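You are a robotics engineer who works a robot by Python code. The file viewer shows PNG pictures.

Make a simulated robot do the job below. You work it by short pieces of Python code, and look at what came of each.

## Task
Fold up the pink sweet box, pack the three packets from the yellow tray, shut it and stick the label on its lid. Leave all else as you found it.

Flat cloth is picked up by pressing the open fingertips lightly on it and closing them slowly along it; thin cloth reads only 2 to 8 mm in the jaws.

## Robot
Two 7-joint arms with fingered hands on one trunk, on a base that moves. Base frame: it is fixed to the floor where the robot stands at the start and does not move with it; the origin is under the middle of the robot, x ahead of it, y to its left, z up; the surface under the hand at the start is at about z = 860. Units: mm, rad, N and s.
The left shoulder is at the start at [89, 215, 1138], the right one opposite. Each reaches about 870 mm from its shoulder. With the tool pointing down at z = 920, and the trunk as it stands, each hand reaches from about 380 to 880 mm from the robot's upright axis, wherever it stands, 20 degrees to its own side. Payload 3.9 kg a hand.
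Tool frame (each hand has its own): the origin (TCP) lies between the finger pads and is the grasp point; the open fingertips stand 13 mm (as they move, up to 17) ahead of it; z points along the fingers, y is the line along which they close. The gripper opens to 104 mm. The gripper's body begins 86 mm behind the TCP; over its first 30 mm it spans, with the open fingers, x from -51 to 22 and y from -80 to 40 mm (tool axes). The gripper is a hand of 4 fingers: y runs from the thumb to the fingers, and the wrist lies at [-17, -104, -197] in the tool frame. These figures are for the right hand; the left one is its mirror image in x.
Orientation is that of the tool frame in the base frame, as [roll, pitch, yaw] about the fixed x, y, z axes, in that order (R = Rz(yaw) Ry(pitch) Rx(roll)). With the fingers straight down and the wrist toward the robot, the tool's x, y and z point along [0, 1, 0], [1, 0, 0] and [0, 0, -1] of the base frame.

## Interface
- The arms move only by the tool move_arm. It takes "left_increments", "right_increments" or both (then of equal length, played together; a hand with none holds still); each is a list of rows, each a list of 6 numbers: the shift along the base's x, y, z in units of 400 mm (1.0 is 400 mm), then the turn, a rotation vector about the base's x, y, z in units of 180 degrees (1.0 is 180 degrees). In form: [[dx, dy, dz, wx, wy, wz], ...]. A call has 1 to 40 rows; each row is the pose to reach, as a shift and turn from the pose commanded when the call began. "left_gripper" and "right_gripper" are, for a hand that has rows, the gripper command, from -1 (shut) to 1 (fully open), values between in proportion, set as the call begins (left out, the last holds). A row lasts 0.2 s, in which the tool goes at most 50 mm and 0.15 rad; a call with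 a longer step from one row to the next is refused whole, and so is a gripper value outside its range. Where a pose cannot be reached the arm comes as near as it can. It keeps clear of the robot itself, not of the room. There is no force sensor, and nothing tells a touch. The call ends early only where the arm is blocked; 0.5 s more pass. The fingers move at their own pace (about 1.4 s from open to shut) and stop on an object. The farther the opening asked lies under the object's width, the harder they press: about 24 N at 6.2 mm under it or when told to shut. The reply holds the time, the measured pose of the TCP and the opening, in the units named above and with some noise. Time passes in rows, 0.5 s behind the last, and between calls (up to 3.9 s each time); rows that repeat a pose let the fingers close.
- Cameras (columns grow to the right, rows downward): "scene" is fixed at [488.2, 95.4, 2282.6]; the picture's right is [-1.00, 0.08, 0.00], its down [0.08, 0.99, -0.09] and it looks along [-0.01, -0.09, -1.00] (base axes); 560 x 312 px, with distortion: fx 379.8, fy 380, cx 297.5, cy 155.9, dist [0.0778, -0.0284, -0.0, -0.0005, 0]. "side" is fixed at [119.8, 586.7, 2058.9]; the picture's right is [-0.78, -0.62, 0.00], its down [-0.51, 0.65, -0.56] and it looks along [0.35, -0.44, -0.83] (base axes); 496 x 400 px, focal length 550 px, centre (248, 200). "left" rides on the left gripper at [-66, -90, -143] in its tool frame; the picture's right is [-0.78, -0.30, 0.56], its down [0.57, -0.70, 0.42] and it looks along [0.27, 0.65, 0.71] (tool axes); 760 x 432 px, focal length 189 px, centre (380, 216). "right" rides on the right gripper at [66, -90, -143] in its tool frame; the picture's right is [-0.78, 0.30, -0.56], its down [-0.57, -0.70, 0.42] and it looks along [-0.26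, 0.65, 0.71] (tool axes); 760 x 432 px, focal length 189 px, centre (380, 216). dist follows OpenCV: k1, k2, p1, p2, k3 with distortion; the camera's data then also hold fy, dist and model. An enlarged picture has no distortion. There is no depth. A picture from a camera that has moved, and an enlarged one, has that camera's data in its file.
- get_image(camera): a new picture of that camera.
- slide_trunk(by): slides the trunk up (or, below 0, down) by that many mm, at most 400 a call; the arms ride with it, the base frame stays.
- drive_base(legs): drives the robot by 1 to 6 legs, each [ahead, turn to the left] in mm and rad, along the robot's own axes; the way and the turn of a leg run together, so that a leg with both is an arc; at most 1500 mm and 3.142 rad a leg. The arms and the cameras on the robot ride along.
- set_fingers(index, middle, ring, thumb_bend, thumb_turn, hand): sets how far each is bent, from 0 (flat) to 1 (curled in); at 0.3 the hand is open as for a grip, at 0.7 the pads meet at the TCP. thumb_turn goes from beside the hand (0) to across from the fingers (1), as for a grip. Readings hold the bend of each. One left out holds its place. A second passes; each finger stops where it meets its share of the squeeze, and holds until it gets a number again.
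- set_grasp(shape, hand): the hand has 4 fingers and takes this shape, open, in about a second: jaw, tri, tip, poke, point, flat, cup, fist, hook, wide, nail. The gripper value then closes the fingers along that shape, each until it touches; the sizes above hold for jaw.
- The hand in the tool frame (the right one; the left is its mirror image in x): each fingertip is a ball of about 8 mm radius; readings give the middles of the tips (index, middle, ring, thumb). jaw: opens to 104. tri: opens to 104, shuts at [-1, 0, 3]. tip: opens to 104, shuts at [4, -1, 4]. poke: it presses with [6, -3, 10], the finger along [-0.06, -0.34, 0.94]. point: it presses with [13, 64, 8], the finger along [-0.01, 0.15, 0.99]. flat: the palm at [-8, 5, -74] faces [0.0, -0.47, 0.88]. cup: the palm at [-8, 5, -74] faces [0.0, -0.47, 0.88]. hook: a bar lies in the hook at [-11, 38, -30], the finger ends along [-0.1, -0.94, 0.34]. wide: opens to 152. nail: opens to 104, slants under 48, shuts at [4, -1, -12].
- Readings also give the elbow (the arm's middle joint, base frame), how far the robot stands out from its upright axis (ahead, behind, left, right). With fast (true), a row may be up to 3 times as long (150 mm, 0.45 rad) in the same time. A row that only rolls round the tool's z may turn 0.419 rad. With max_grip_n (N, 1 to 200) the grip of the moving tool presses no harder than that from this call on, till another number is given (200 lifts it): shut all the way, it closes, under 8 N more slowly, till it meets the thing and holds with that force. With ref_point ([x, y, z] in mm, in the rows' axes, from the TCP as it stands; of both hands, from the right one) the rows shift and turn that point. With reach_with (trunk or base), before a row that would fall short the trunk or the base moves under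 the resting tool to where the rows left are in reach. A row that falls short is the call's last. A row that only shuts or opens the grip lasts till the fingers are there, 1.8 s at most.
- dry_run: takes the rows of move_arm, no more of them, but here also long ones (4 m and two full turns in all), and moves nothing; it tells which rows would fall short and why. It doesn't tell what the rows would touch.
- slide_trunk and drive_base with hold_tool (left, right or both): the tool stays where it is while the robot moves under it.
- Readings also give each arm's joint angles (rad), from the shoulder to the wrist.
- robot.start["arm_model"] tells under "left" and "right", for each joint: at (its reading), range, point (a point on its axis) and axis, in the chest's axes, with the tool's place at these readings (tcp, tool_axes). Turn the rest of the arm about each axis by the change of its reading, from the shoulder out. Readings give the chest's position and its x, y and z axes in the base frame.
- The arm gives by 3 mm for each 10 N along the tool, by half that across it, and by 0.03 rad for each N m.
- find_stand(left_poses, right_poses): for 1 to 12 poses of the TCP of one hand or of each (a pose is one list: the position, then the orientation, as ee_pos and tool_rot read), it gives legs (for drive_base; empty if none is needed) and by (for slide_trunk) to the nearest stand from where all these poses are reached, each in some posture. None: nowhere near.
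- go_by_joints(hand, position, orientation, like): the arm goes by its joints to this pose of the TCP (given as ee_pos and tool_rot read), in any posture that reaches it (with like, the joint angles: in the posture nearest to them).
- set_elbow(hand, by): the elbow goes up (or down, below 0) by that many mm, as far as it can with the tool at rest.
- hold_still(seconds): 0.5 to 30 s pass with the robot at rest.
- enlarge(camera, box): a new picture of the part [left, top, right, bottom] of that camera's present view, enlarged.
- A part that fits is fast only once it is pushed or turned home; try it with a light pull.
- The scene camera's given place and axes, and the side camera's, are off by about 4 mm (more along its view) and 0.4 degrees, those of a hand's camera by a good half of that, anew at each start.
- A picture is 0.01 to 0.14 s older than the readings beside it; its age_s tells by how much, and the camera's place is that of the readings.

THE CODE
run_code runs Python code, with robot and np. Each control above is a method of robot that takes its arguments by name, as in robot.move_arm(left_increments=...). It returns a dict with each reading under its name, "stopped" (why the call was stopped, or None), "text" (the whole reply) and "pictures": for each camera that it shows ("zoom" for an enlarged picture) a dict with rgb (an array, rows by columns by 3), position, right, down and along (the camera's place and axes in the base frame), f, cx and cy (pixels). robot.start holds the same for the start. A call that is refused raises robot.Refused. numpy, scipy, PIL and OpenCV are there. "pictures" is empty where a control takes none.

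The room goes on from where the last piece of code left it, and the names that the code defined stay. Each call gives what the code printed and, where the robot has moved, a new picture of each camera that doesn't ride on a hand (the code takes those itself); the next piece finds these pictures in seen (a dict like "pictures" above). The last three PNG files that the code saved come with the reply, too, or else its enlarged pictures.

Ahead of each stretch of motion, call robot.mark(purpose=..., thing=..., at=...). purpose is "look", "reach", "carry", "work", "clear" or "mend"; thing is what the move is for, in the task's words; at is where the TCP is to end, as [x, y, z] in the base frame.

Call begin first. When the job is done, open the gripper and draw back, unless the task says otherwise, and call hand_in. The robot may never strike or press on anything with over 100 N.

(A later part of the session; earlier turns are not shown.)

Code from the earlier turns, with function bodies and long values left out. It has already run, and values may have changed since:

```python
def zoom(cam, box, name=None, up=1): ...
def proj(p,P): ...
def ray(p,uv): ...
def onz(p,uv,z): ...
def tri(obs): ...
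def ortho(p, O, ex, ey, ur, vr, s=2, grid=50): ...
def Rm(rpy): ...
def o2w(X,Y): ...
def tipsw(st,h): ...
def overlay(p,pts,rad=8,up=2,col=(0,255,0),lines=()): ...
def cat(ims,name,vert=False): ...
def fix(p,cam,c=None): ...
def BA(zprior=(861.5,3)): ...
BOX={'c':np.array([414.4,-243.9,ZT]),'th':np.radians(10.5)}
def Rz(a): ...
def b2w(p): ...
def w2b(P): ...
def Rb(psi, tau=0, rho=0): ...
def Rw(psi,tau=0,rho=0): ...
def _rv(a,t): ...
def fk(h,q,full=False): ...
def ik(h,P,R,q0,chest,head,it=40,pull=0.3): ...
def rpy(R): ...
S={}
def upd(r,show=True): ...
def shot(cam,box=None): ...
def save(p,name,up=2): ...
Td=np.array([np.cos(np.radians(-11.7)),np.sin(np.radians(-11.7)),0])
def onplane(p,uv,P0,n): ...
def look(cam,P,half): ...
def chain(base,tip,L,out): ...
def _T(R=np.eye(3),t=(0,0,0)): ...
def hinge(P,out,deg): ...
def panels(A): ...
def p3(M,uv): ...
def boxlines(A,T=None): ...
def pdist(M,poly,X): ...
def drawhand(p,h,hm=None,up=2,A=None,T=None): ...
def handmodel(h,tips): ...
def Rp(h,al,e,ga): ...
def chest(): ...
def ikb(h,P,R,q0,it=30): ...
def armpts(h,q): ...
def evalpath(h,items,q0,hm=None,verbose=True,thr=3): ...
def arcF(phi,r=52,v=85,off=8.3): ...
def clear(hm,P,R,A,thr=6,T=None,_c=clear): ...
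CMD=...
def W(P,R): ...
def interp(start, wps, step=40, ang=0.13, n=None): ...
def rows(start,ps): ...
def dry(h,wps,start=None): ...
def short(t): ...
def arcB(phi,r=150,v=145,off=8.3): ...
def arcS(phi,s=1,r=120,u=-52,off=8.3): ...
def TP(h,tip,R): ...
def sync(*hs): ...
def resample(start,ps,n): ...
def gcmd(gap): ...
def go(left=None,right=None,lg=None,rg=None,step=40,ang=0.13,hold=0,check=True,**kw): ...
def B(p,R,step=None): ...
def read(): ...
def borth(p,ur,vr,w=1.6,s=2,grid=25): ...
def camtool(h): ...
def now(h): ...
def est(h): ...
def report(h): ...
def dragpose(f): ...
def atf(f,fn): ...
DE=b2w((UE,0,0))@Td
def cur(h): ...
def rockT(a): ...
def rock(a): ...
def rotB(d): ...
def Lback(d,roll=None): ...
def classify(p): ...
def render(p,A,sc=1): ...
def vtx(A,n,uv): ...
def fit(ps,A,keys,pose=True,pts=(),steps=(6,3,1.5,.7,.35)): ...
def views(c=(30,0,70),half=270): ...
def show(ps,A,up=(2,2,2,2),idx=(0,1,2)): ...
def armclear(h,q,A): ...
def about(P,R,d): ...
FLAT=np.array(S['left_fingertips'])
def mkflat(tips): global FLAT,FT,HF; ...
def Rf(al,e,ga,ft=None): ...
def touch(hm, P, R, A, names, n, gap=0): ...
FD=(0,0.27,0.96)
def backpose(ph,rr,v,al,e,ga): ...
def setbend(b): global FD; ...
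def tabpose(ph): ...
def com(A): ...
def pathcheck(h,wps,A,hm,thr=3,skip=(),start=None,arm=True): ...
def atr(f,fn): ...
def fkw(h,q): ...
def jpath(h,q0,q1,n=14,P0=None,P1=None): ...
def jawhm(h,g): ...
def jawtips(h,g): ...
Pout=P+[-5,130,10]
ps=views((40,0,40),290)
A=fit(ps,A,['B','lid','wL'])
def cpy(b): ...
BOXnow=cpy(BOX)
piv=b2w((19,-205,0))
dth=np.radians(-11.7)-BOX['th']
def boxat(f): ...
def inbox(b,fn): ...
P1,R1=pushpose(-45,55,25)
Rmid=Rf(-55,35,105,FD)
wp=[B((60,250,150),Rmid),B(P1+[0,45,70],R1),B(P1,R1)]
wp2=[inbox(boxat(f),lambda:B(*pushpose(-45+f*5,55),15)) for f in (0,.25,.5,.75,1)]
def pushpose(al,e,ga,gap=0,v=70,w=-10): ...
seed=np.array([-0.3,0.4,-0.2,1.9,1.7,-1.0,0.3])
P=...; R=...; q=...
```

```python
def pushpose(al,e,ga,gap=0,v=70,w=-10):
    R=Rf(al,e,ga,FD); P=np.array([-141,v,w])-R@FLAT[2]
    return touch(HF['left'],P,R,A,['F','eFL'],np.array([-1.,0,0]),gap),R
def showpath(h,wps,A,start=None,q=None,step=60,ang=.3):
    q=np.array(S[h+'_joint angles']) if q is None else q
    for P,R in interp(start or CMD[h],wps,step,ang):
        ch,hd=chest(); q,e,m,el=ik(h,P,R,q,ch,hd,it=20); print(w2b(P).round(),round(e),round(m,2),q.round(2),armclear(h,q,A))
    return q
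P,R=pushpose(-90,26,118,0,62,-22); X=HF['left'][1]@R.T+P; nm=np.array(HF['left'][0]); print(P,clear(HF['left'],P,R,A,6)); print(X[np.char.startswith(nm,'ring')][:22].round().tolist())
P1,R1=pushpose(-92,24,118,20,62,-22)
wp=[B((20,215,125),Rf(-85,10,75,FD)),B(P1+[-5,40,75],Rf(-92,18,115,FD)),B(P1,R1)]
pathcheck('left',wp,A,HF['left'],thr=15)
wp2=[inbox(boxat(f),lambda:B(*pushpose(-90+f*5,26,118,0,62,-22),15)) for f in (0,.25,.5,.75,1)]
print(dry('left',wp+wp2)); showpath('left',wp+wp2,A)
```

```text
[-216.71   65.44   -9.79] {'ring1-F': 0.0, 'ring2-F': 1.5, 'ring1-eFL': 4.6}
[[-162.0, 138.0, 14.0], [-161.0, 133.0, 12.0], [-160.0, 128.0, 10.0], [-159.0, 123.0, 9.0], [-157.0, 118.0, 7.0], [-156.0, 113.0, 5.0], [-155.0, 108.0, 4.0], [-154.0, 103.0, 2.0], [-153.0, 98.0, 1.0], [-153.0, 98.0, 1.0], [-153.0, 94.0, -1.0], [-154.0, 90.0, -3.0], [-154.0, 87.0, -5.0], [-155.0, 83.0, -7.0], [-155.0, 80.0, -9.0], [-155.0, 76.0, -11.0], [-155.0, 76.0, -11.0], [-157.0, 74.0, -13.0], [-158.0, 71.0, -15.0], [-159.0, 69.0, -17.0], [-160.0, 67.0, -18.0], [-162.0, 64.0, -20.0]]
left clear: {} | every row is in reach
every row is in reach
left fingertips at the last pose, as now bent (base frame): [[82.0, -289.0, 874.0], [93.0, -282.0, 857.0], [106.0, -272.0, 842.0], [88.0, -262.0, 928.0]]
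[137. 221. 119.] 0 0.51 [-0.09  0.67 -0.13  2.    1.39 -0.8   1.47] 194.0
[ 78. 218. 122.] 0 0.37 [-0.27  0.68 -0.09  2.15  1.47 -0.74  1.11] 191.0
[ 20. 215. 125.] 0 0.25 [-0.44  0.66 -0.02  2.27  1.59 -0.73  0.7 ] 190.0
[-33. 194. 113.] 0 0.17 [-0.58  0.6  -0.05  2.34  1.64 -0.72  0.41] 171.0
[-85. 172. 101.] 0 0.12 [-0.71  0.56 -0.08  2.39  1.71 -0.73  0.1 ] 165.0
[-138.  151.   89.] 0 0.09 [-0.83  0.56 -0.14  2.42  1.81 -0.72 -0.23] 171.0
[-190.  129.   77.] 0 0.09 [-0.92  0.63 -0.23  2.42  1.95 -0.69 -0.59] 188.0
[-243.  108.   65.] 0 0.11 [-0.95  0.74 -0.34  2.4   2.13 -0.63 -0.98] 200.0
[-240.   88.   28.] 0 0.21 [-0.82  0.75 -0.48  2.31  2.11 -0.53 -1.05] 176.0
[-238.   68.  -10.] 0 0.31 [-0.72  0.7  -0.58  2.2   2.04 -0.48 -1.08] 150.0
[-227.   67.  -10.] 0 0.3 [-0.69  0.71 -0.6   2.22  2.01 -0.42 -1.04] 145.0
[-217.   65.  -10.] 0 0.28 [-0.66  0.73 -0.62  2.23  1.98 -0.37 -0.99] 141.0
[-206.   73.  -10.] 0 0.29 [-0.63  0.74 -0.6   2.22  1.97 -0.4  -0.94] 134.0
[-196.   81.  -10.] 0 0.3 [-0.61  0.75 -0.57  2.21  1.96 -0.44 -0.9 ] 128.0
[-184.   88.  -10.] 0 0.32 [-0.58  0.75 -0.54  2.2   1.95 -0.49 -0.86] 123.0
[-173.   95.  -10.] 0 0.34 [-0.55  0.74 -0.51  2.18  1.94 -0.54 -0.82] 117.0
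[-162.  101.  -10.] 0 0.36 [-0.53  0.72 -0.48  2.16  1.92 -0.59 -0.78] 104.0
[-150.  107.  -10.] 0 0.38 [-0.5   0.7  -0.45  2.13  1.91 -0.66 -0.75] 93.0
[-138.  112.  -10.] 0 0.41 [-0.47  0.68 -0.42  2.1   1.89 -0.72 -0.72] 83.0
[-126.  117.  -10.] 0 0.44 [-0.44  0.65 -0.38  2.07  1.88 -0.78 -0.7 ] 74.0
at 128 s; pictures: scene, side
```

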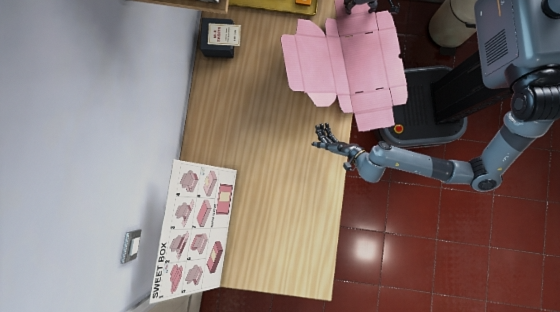

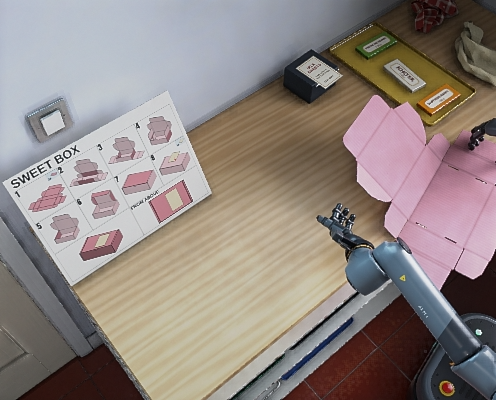

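```python
robot.mark(purpose='mend',thing='sweet box blank (push it square onto the table)',at=wp2[-1][0].tolist())
go(left=wp+[(*wp2[0][:2],12)]+wp2[1:],step=45)
BOX.update(boxat(1))
ps=views((40,0,40),290); A=fit(ps,A,['B','F','SL']); show(ps,A,idx=(0,1,2)); report('right'); print(np.degrees(BOX['th']))
```

```text
t 133.8 rows 26
left tcp [-126.4  118.5  -10.1] err [ 0.1  1.7 -0.3] [-0.3 -0.3  0.2] gap 45.8 tips [[-98.4, 90.0, 12.1], [-87.0, 95.5, -4.6], [-72.0, 105.7, -20.2], [-90.8, 116.6, 65.5]] q [-0.53  0.44 -0.26  2.07  1.7  -0.98 -0.66]
{'B': 35.0, 'lid': 0.0, 'wL': 17, 'wR': 0, 'tuck': 0, 'SL': -1.5, 'SR': 0, 'F': -1.6} shift [ 4.9 -0.4  0. ] dth 0.18 edge u -42.0
right tcp [ -24.2 -206.4   15.1] err [1.3 0.1 6.8] [-0.1 -1.1  0.1] gap 63.2 tips [[14.2, -195.1, 9.5], [15.6, -216.0, 10.1], [15.5, -238.3, 12.7], [-64.4, -207.5, 14.1]] q [-0.04  1.29 -0.77  2.32  0.13 -1.08  1.44]
-11.525
at 134 s; pictures: scene, side, a.png, b.png, c.png
```

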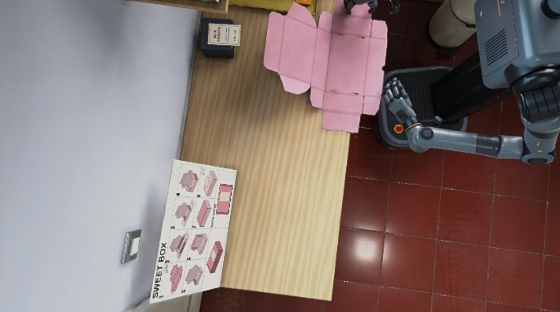

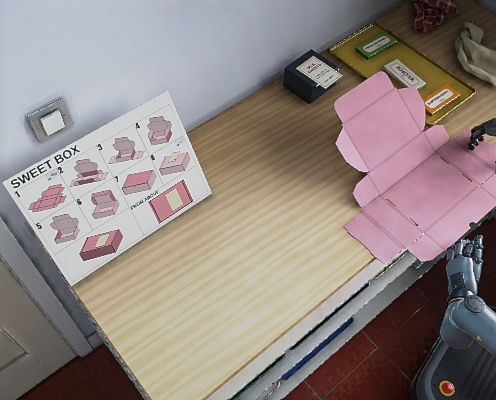

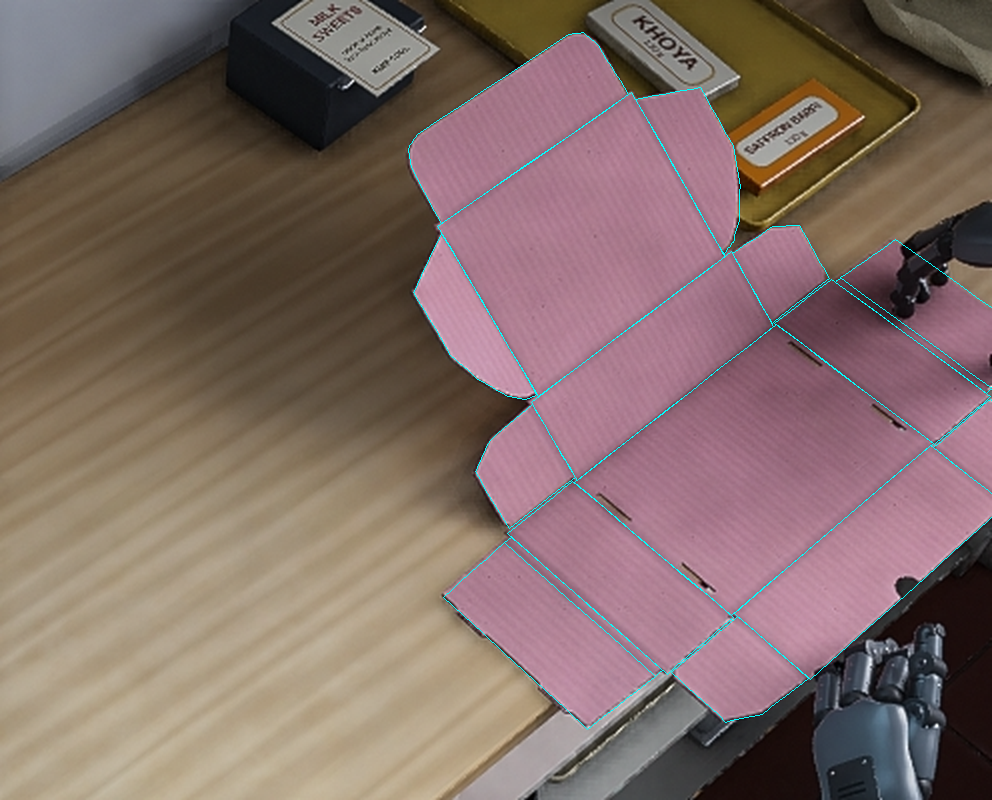

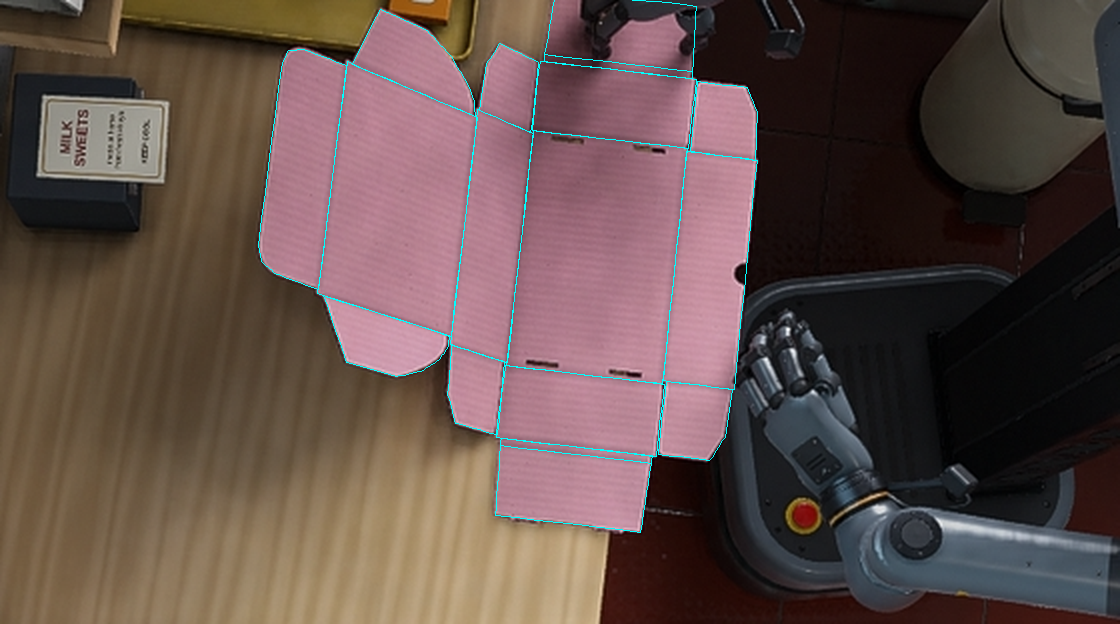

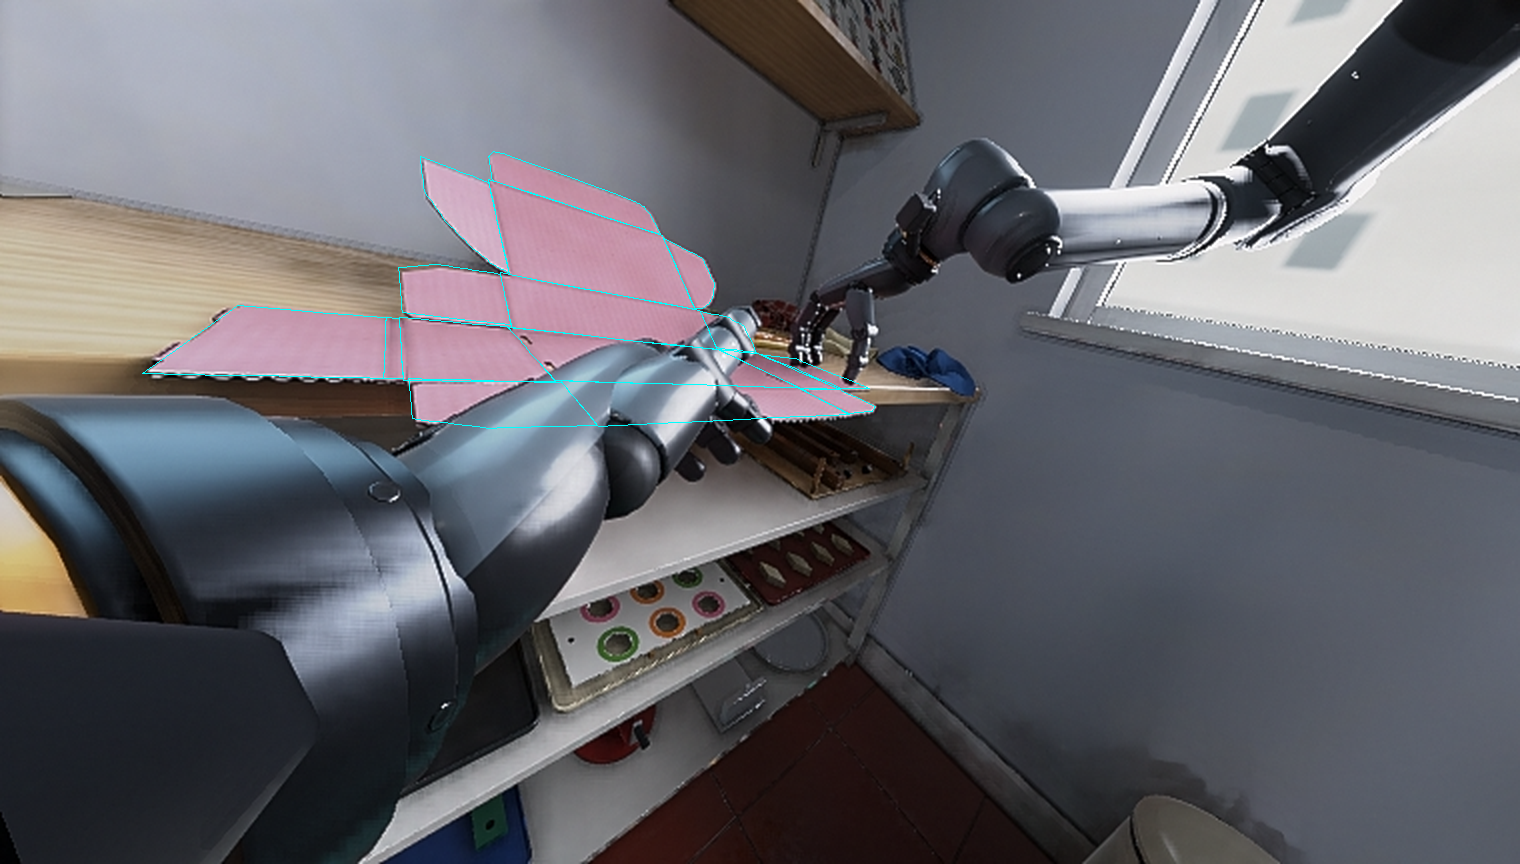

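```python
A.update(F=0,SL=0,B=35)
def frontpose(ph,rr,v,al,e,ga,fi=0,gap=0):
    R=Rf(al,e,ga,FD); p=np.radians(ph); n=np.array([-np.sin(p),0,-np.cos(p)])
    P=arcF(ph,rr,v)-R@FLAT[int(fi)]; A_=dict(A,F=ph)
    return touch(HF['left'],P,R,A_,['F'],n,gap),R,A_
q=np.array(S['left_joint angles'])
for t in [(0,52,70,-75,5,150),(0,52,70,-75,8,135),(25,54,70,-75,6,130),(50,56,70,-78,6,115),(75,60,68,-80,6,100),(100,64,68,-82,10,82),(125,66,68,-85,14,62),(150,66,68,-88,20,42),(174,66,68,-90,24,22)]:
    P,R,A_=frontpose(*t); q,e,m,el=ikb('left',P,R,q,30); print(t,P.round(),round(e),round(m,2),q.round(2),clear(HF['left'],P,R,A_,5),armclear('left',q,A_))
RH=Rb(85,-1.5); PH=np.array([22,-52,12.3]); print((jawtips('right',104)@RH.T+PH).round(1),clear(jawhm('right',104),PH,RH,dict(A,F=176),8),clear(jawhm('right',104),PH,RH,dict(A,F=140),8))
Pc,Rc=cur('right')
wr=[B(Pc+[0,0,28],Rc,20),B((0,-130,45),Rb(45,0,4)),B(PH+[0,0,22],RH),B(PH+[0,0,-5],RH,12)]
pathcheck('right',wr,A,jawhm('right',104),thr=8,skip=('table',)); showpath('right',wr,A)
```

```text
(0, 52, 70, -75, 5, 150) [-141.   81.  -64.] 0 0.46 [-0.08  0.12  0.01  1.15  2.1  -1.54 -1.55] {'index1-F': 0.0, 'index2-F': 1.5, 'index1-eFL': -0.0, 'index2-eFL': 1.5} 122.0
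(0, 52, 70, -75, 8, 135) [-152.   80.  -85.] 0 0.5 [-0.16  0.1   0.    1.23  2.02 -1.41 -1.33] {'th3-F': 0.0, 'th3-eFL': 0.9} 137.0
(25, 54, 70, -75, 6, 130) [-160.   78.  -29.] 0 0.51 [-0.33  0.11 -0.03  1.56  2.01 -1.31 -1.09] {'index1-F': 0.0, 'index2-F': 1.5, 'index1-eFL': -0.0, 'index2-eFL': 1.5} 138.0
(50, 56, 70, -78, 6, 115) [-159.   77.    7.] 0 0.57 [-0.41  0.17 -0.09  1.79  1.92 -1.16 -0.69] {'index1-F': 0.0, 'index2-F': 1.5, 'index3-F': 3.6, 'middle1-F': 4.3, 'middle2-F': 4.3, 'index1-eFL': -0.0, 'index2-eFL': 1.5, 'middle1-eFL': 2.3, 'middle2-eFL': 3.8} 143.0
(75, 60, 68, -80, 6, 100) [-146.   74.   39.] 0 0.55 [-0.42  0.26 -0.16  1.96  1.79 -1.   -0.27] {'index1-F': 0.5, 'index2-F': 1.0, 'index3-F': 2.9, 'middle1-F': 0.1, 'middle2-F': 0.5, 'middle3-F': 2.7, 'ring2-F': 4.3, 'index1-eFL': 0.6, 'index2-eFL': 2.1, 'middle1-eFL': -1.1, 'middle2-eFL': 0.4, 'ring1-eFL': 3.6, 'ring2-eFL': 4.9} 149.0
(100, 64, 68, -82, 10, 82) [-124.   74.   65.] 0 0.38 [-0.36  0.43 -0.27  2.13  1.51 -0.85  0.36] {'index1-F': 3.8, 'index2-F': 2.8, 'index3-F': 4.7, 'middle1-F': 0.1, 'middle2-F': 0.0, 'middle3-F': 1.9, 'ring1-F': 3.4, 'ring2-F': 1.0, 'ring3-F': 2.9, 'index1-eFL': 4.3, 'middle1-eFL': -1.2, 'middle2-eFL': 0.2, 'ring1-eFL': 0.9, 'ring2-eFL': 1.9} 148.0
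(125, 66, 68, -85, 14, 62) [-94.  73.  79.] 0 0.34 [-0.2   0.51 -0.36  2.17  1.22 -0.94  0.99] {'middle1-F': 2.2, 'middle2-F': 0.8, 'middle3-F': 2.7, 'ring1-F': 4.0, 'ring2-F': -0.0, 'ring3-F': 1.9, 'middle1-eFL': 0.8, 'middle2-eFL': 2.1, 'ring1-eFL': 0.9, 'ring2-eFL': 1.6} 150.0
(150, 66, 68, -88, 20, 42) [-62.  69.  78.] 0 0.4 [ 0.02  0.54 -0.44  2.12  1.08 -1.15  1.47] {'middle2-F': 2.3, 'middle3-F': 4.2, 'ring2-F': -0.0, 'ring3-F': 1.9, 'ring1-eFL': 3.6, 'ring2-eFL': 2.6} 162.0
(174, 66, 68, -90, 24, 22) [-36.  64.  66.] 0 0.52 [ 0.23  0.57 -0.54  1.99  1.11 -1.3   1.84] {'ring2-base': 2.7, 'ring3-base': 4.6, 'middle2-F': 3.7, 'ring2-F': -0.0, 'ring3-F': 1.9, 'ring2-eFL': 4.2} 169.0
[[  15.2    8.1    7.7]
 [  38.     6.7    6.7]
 [  62.1    4.7   10.4]
 [  16.8 -111.6   12.9]] {'index3-base': -1.7, 'middle3-base': -2.7, 'ring3-base': 1.0, 'th3-base': 2.8, 'ring3-B': 6.4, 'th3-SR': 3.2, 'index3-table': 0.1, 'middle3-table': -0.9, 'ring3-table': 2.8, 'th3-table': 4.6} {'index3-base': -1.7, 'middle3-base': -2.7, 'ring3-base': 1.0, 'th3-base': 2.8, 'ring3-B': 6.4, 'th3-SR': 3.2, 'index3-table': 0.1, 'middle3-table': -0.9, 'ring3-table': 2.8, 'th3-table': 4.6}
right clear: {'index3-stR': (6.9, 0.0), 'index3-IR': (6.8, 0.0), 'middle3-IR': (5.8, 0.0), 'index3-base': (-6.7, 1.0), 'middle3-base': (-7.7, 1.0), 'ring3-base': (-4.0, 1.0), 'th3-base': (-2.2, 1.0), 'th3-SR': (-1.4, 1.0), 'ring3-B': (3.8, 1.0)} | every row is in reach
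[ -26. -207.   22.] 0 0.17 [-0.04  1.29 -0.74  2.34  0.19 -1.1   1.4 ] 160.0
[ -26. -207.   36.] 0 0.14 [-0.06  1.3  -0.68  2.37  0.22 -1.13  1.38] 174.0
[ -17. -181.   39.] 0 0.16 [ 0.    1.32 -0.71  2.35  0.32 -0.95  1.16] 175.0
[  -9. -156.   42.] 0 0.2 [ 0.12  1.35 -0.76  2.31  0.48 -0.79  0.91] 178.0
[  -0. -130.   45.] 0 0.25 [ 0.28  1.36 -0.86  2.26  0.73 -0.67  0.6 ] 186.0
[   7. -104.   41.] 0 0.32 [ 0.46  1.3  -0.97  2.19  0.95 -0.66  0.28] 192.0
[ 15. -78.  38.] 0 0.41 [ 0.62  1.23 -1.05  2.11  1.19 -0.69 -0.05] 197.0
[ 22. -52.  34.] 0 0.52 [ 0.75  1.13 -1.1   1.99  1.39 -0.77 -0.37] 179.0
[ 22. -52.  25.] 0 0.54 [ 0.73  1.11 -1.1   1.98  1.38 -0.76 -0.38] 171.0
[ 22. -52.  16.] 0 0.56 [ 0.72  1.09 -1.11  1.96  1.37 -0.76 -0.39] 164.0
[ 22. -52.   7.] 0 0.57 [ 0.7   1.08 -1.11  1.94  1.36 -0.75 -0.4 ] 157.0
at 134 s; pictures: scene, side
```

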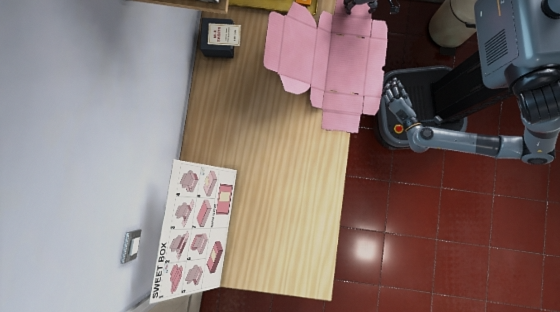

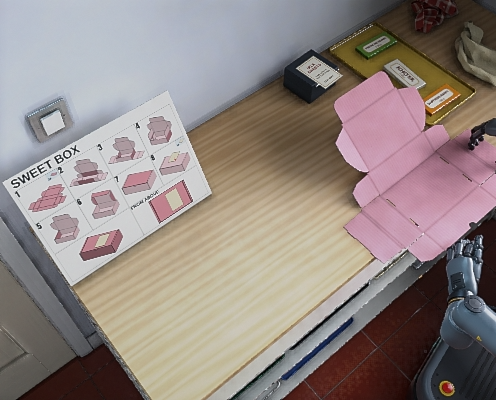

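```python
def handdist(hmL,PL,RL,hmR,PR,RR):
    XL=hmL[1]@RL.T+PL; XR=hmR[1]@RR.T+PR; D=np.linalg.norm(XL[:,None]-XR[None],axis=2)-hmL[2][:,None]-hmR[2][None]
    i,j=np.unravel_index(D.argmin(),D.shape); return round(float(D.min())),hmL[0][i],hmR[0][j]
RH=Rb(87,1.3); PH=np.array([23,-60,12.3]); print((jawtips('right',104)@RH.T+PH).round(1))
ftab=[(0,53,52,-75,5,155),(25,55,52,-75,6,136),(50,57,52,-77,6,118),(75,60,52,-79,7,101),(100,64,54,-81,10,82),(125,66,56,-84,14,62),(150,66,58,-87,20,42),(176,66,60,-90,24,22)]
def fpose(ph,gap=0):
    t=np.array(ftab,float); return frontpose(ph,*[np.interp(ph,t[:,0],t[:,i]) for i in range(1,6)],0,gap)
for ph in (0,25,50,75,100,125,150,176):
    P,R,A_=fpose(ph); print(ph,P.round(),clear(HF['left'],P,R,A_,2.5),handdist(HF['left'],P,R,jawhm('right',104),PH,RH))
Pl,Rl=cur('left'); P0,R0,_=fpose(0,7)
Pc,Rc=cur('right')
wl1=[B(Pl+[-16,-2,-8],Rl)]; wr1=[B(Pc+[0,0,26],Rc,14)]
wl2=[B(P0+[-32,10,-6],Rf(-80,12,145,FD)),B(P0,R0,20)]
wr2=[B((0,-135,42),Rb(45,0,4)),B(PH+[0,0,20],RH),B(PH+[0,0,-5.5],RH,12)]
pathcheck('left',wl1+wl2,A,HF['left'],thr=6)
```

```text
[[  14.1   -0.    10.6]
 [  36.9   -0.6    9.7]
 [  61.1   -1.9   13.4]
 [  19.9 -119.7    9.9]]
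0 [-139.   64.  -66.] {'index1-F': 0.0, 'index2-F': 1.5, 'index1-eFL': 1.9} (118, 'ring3', 'index3')
25 [-157.   61.  -31.] {'index1-F': -0.0, 'index2-F': 1.5} (123, 'ring3', 'index3')
50 [-158.   59.    6.] {'index1-F': -0.0, 'index2-F': 1.4, 'middle1-F': 1.2} (120, 'ring3', 'index3')
75 [-147.   58.   38.] {'index1-F': 1.9, 'index2-F': 2.1, 'middle1-F': -0.0, 'middle2-F': 1.5} (113, 'ring3', 'index3')
100 [-124.   59.   65.] {'middle1-F': 0.0, 'middle2-F': 0.7, 'ring1-F': 2.1, 'ring2-F': 1.8, 'middle1-eFL': 2.5} (96, 'index3', 'index1')
125 [-94.  60.  79.] {'middle1-F': 1.1, 'middle2-F': 0.7, 'ring1-F': 1.3, 'ring2-F': 0.0, 'ring3-F': 1.9, 'middle1-eFL': 2.5, 'ring1-eFL': 1.6} (76, 'index3', 'index1')
150 [-62.  58.  78.] {'middle2-F': 2.2, 'ring2-F': 0.0, 'ring3-F': 1.9} (60, 'index3', 'index2')
176 [-35.  56.  65.] {'ring2-base': 1.9, 'ring2-F': -0.0, 'ring3-F': 1.9} (51, 'index3', 'index2')
left clear: {} | every row is in reach
at 134 s; pictures: scene, side
```

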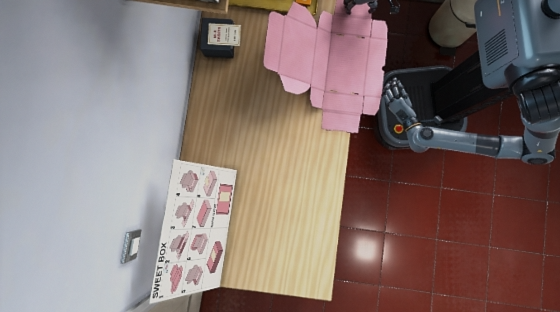

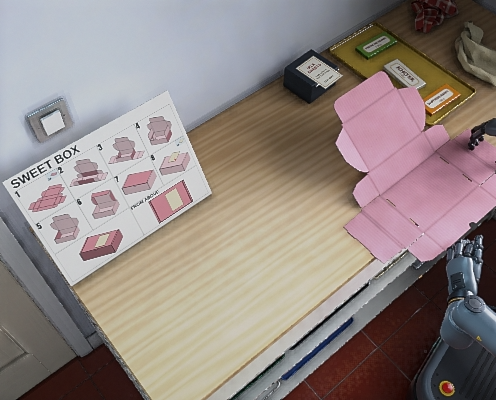

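```python
robot.mark(purpose='reach',thing='base and front wall of the sweet box',at=wl2[-1][0].tolist())
go(left=wl1,right=wr1,check=False)
go(left=wl2,right=wr2,rg=104,check=False)
ps=views((0,0,40),280); A=fit(ps,A,['B','F']); show(ps,A,idx=(0,2,3))
```

```text
t 135.3 rows 2
left tcp [-234.9   61.1  -19.3] err [-0.5  1.3 -1.5] [-0.2 -0.3  0.2] gap 45.8 tips [[-199.9, 41.8, 2.8], [-190.5, 50.4, -13.9], [-181.5, 62.8, -29.8], [-200.2, 69.5, 56.2]] q [-0.57  0.43 -0.26  2.07  1.72 -0.99 -0.71]
right tcp [ -26.4 -207.6   35.5] err [-0.8 -1.1  1.2] [ 0.2  0.1 -0. ] gap 62.7 tips [[12.0, -196.4, 29.2], [13.2, -217.7, 29.5], [13.2, -239.6, 32.1], [-66.5, -208.7, 35.4]] q [-0.04  1.34 -0.72  2.38  0.22 -1.11  1.43]
t 138.8 rows 15
left tcp [-140.4   66.1  -72.8] err [-1.7  1.8 -0.2] [ 0.2 -0.   0.3] gap 45.8 tips [[-128.1, 54.6, -30.4], [-109.8, 60.1, -39.1], [-92.0, 69.4, -48.1], [-159.1, 93.0, 4.0]] q [-0.02  0.19 -0.14  1.06  2.24 -1.52 -1.72]
right tcp [ 21.3 -59.8  10.6] err [-1.7  0.2  3.8] [ 0.6 -0.3  0.1] gap 96.8 tips [[12.2, -1.4, 9.5], [35.6, -0.7, 8.1], [58.8, -2.5, 12.2], [17.8, -120.2, 7.1]] q [ 0.73  1.14 -1.14  1.95  1.49 -0.68 -0.53]
{'B': 35.0, 'lid': 0.0, 'wL': 17, 'wR': 0, 'tuck': 0, 'SL': 0, 'SR': 0, 'F': -0.7} shift [0.7 2.3 0. ] dth -0.75 edge u -42.7
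at 139 s; pictures: scene, side, a.png, b.png, c.png
```

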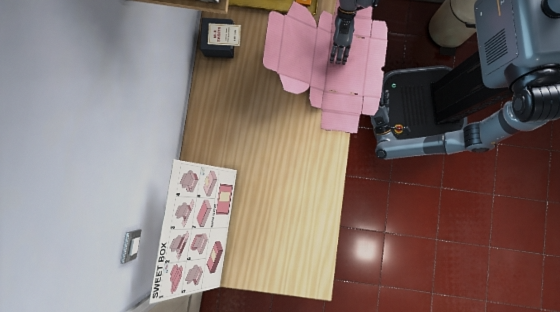

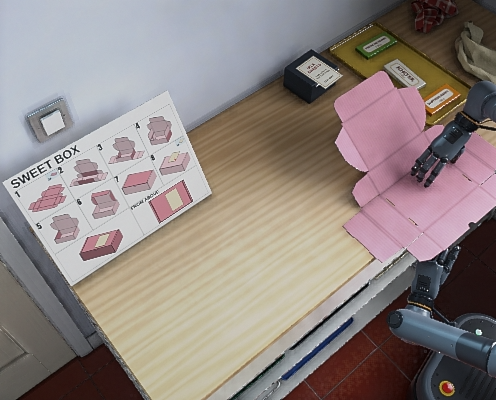

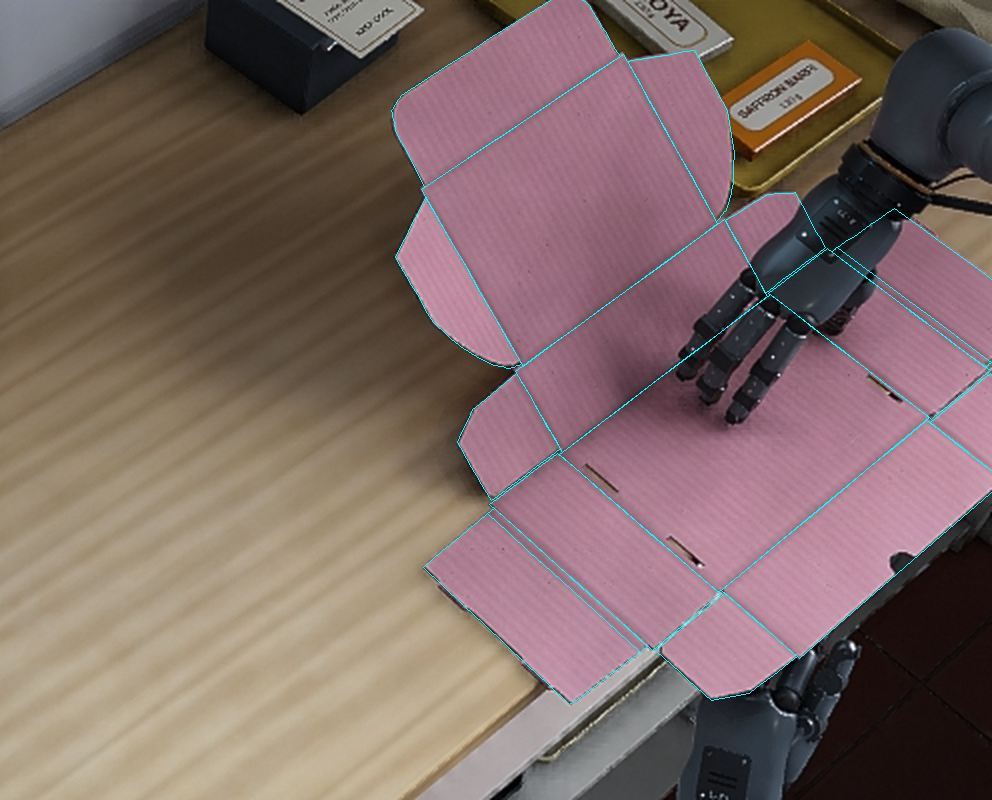

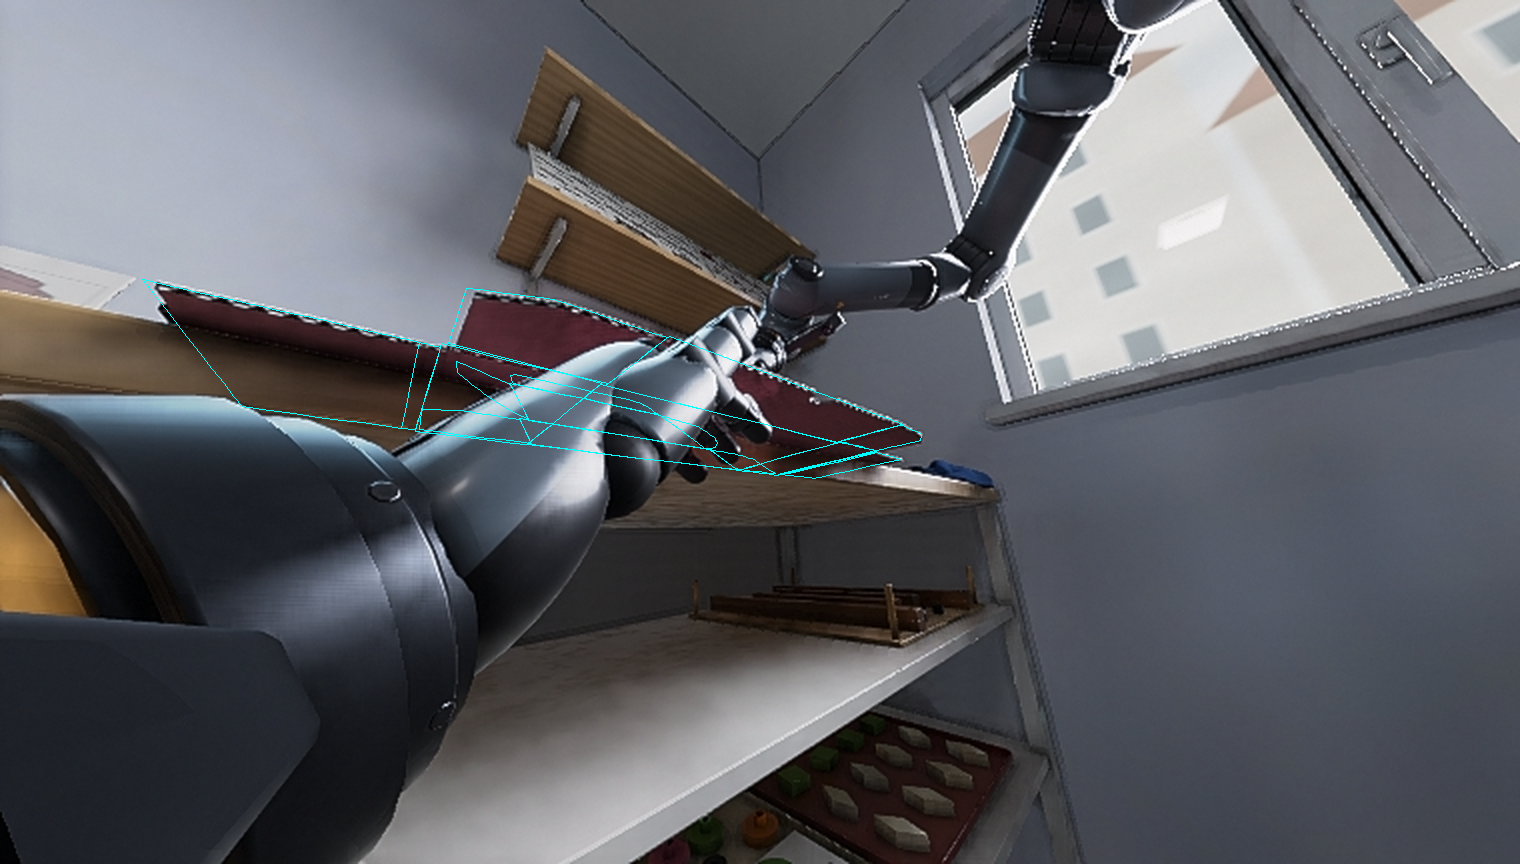

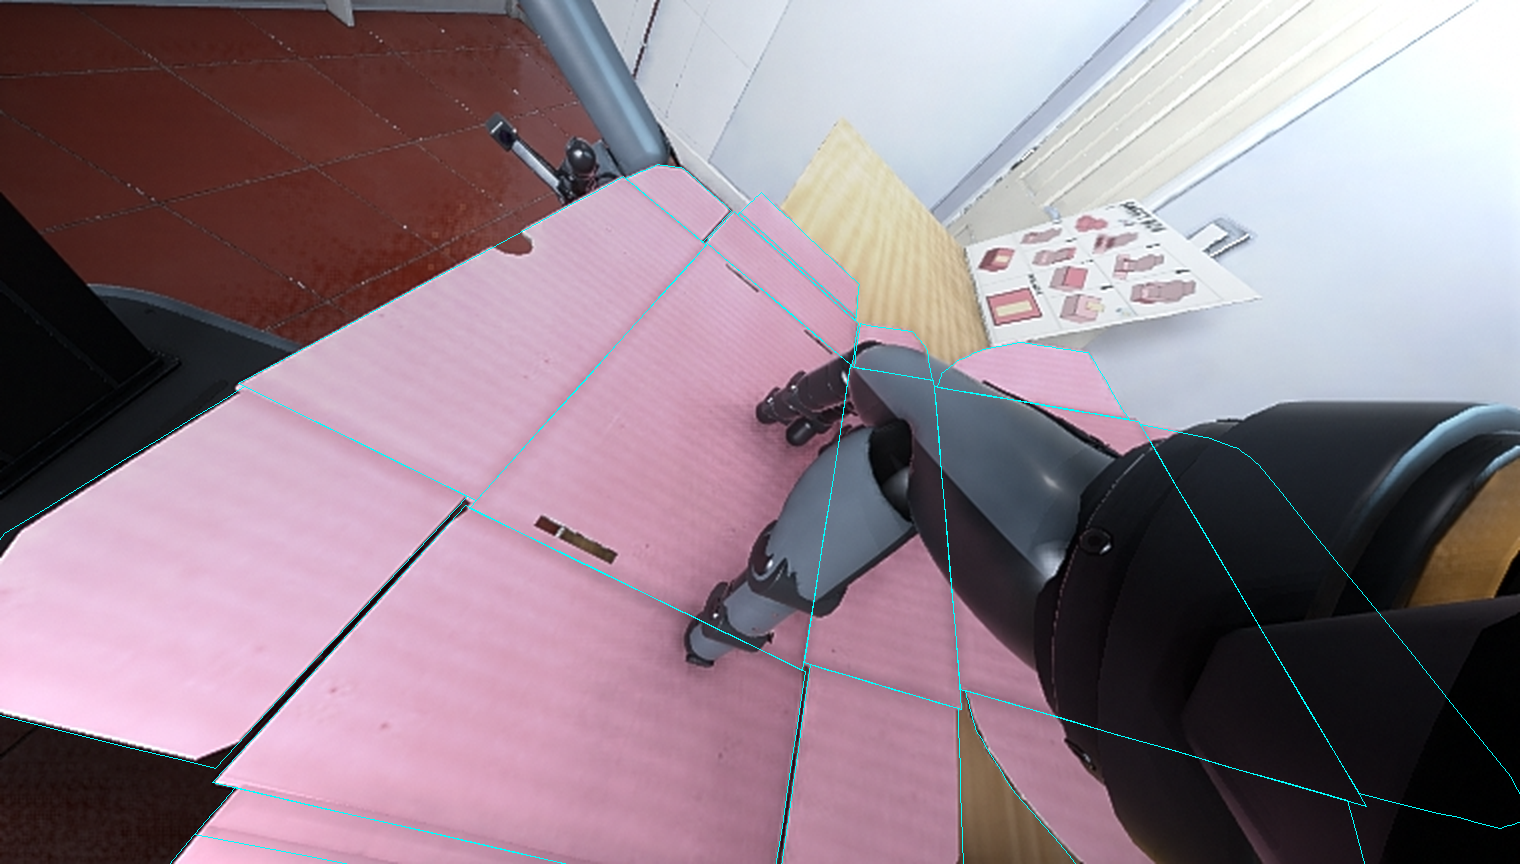

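```python
wp=[W(*fpose(ph)[:2]) for ph in (12,25,38,50,63,75,88,100,112)]
robot.mark(purpose='work',thing='front wall of the sweet box',at=wp[-1][0].tolist())
go(left=wp,step=25,ang=0.15,check=False)
A['F']=108
ps=views((0,0,40),280); A=fit(ps,A,['B','F','eFL']); show(ps,A,idx=(0,2,3)); report('right')
```

```text
t 142.9 rows 16
left tcp [-112.2   61.8   72.3] err [-2.1  2.2 -0.7] [-0.1  0.2  0. ] gap 43.8 tips [[-63.2, 57.9, 66.4], [-73.4, 61.3, 46.7], [-81.6, 67.8, 27.7], [-45.4, 103.7, 99.8]] q [ 0.2   1.15 -0.92  2.21  1.82 -0.15  0.69]
{'B': 35.7, 'lid': 0.0, 'wL': 17, 'wR': 0, 'tuck': 0, 'SL': 0, 'SR': 0, 'F': 127.6, 'eFL': -27.0} shift [37.   6.4  0. ] dth -15.09 edge u -79.7
right tcp [  5.  -68.4  11.9] err [0.6 1.2 5.1] [ 0.3 -0.2 -0.1] gap 94.8 tips [[-20.0, -13.2, 10.6], [2.9, -9.3, 9.7], [25.7, -3.0, 13.1], [17.5, -123.1, 8.5]] q [ 0.74  1.14 -1.14  1.95  1.48 -0.68 -0.52]
at 145 s; pictures: scene, side, a.png, b.png, c.png
```

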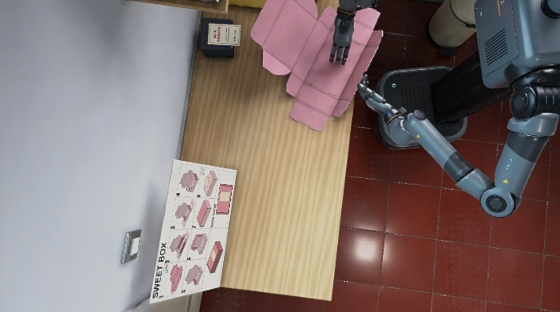

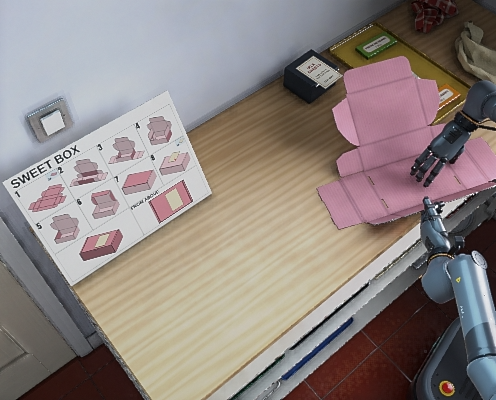

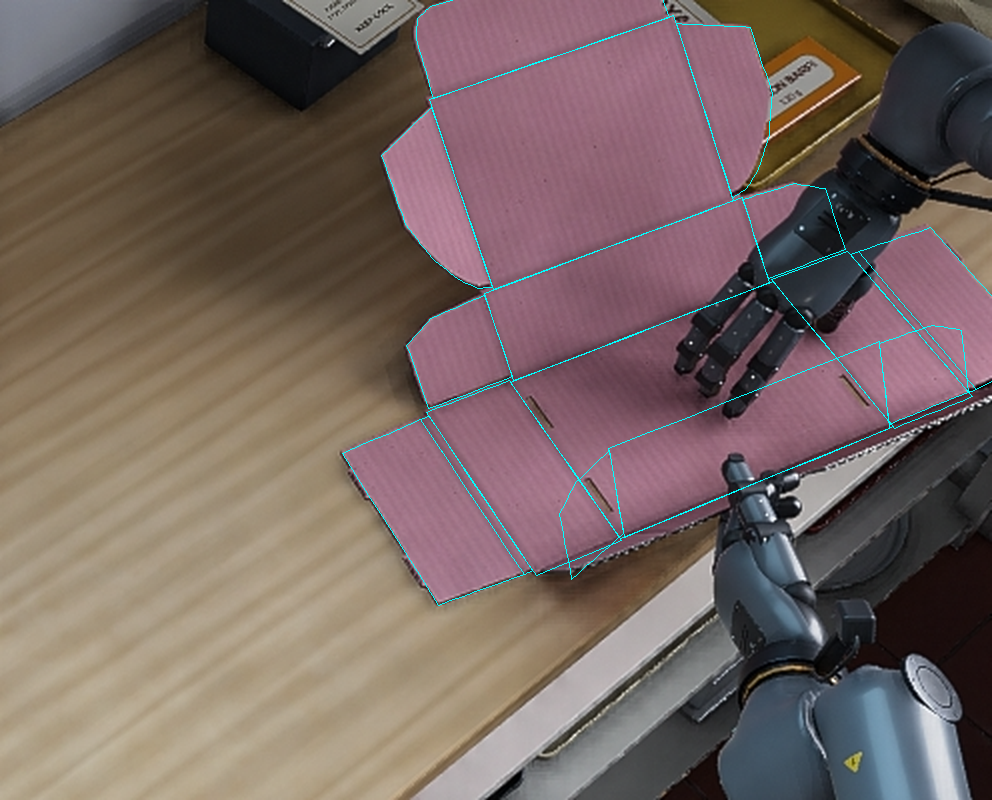

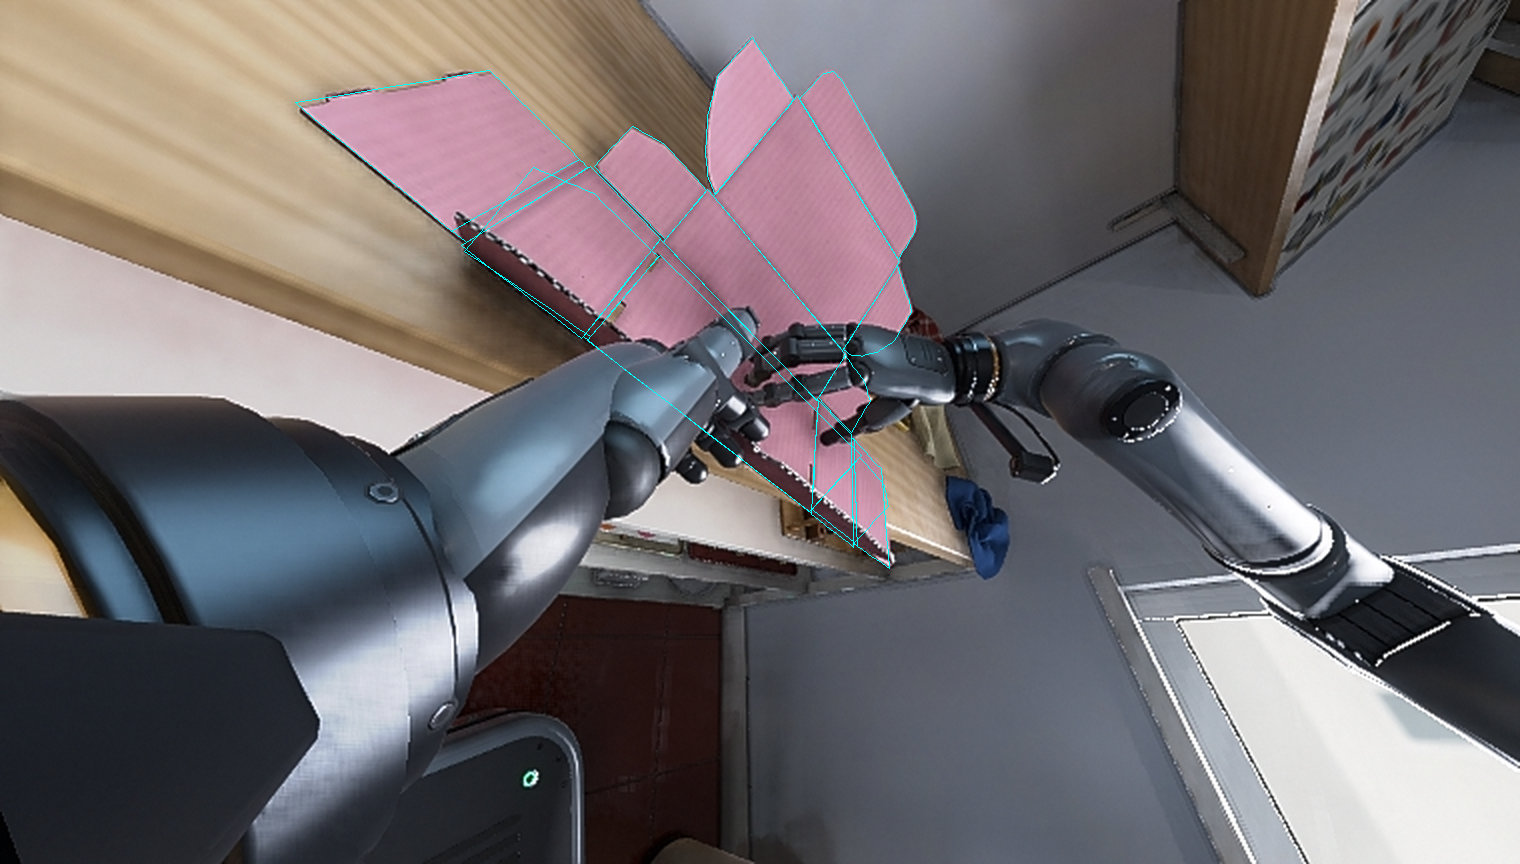

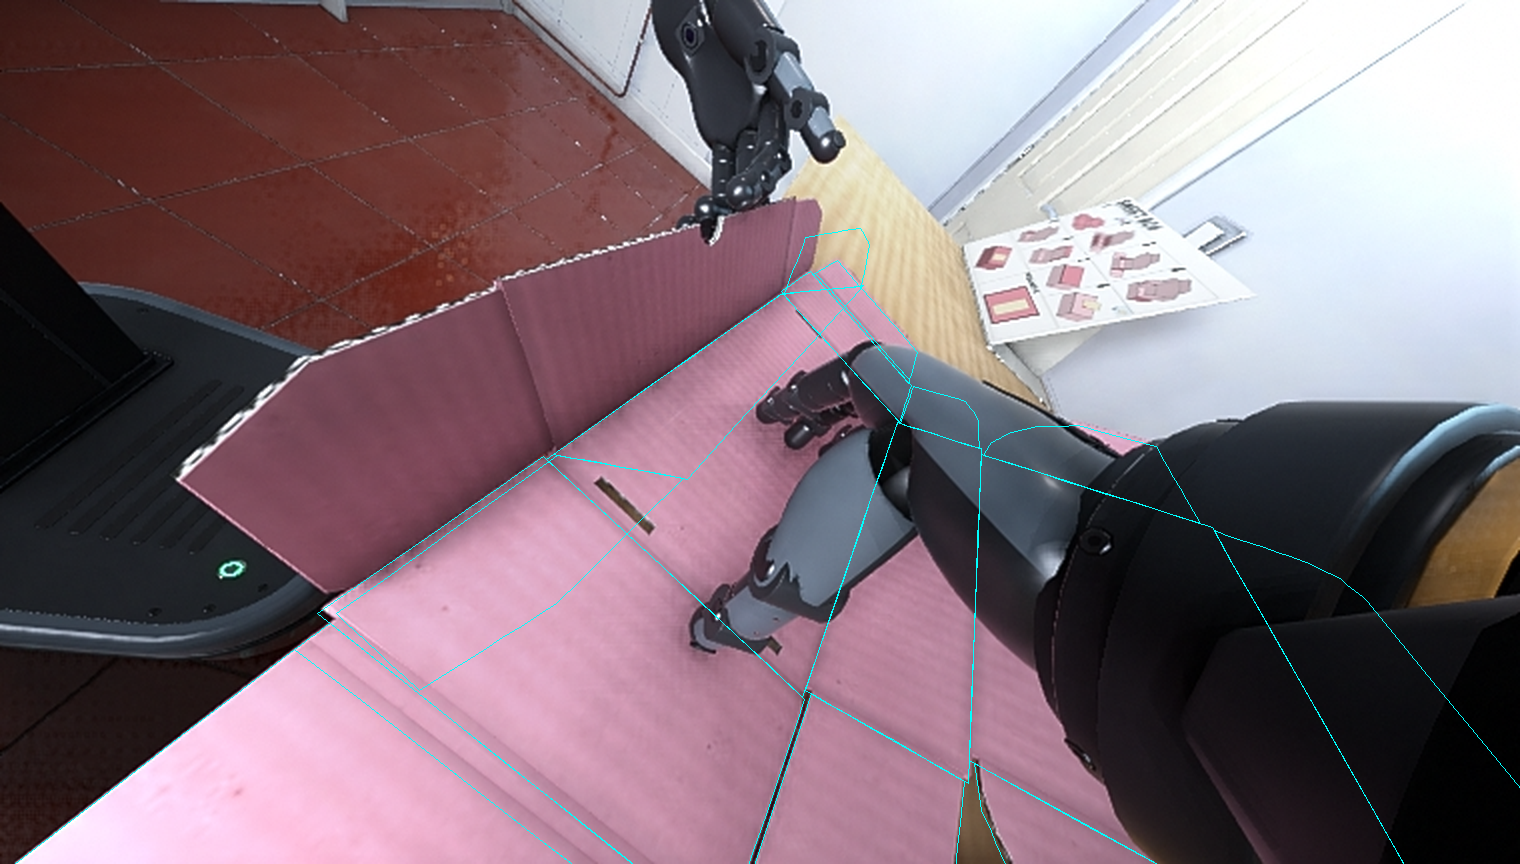

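```python
A.update(F=55,eFL=0)
ps=views((0,0,40),280); A=fit(ps,A,['F','B','eFL','eFR']); show(ps,A,idx=(0,2,3)); report('right'); report('left'); print(np.degrees(BOX['th']))
print(clear(HF['left'],*cur('left'),A,6))
p=shot('left',[300,130,480,260]); save(p,'lz.png',1)
```

```text
{'B': 36.1, 'lid': 0.0, 'wL': 17, 'wR': 0, 'tuck': 0, 'SL': 0, 'SR': 0, 'F': 32.5, 'eFL': 0.0, 'eFR': 6.3} shift [14.3  2.3  0. ] dth -6.46 edge u -94.1
right tcp [ -1.4 -71.3  11.9] err [0.4 1.3 5.1] [ 0.3 -0.2 -0.1] gap 94.8 tips [[-32.4, -19.2, 10.6], [-10.2, -12.8, 9.7], [11.8, -4.0, 13.1], [17.2, -124.3, 8.5]] q [ 0.74  1.14 -1.14  1.95  1.48 -0.68 -0.52]
left tcp [-173.1   -7.    72.3] err [-2.7  1.4 -0.7] [-0.1  0.1  0. ] gap 43.8 tips [[-126.0, 7.3, 66.4], [-136.7, 6.7, 46.7], [-146.8, 9.8, 27.7], [-126.2, 56.5, 99.7]] q [ 0.2   1.15 -0.92  2.21  1.82 -0.15  0.69]
-33.825
{'middle2-F': 1.9, 'middle3-F': 2.7}
at 150 s; pictures: b.png, c.png, lz.png
```

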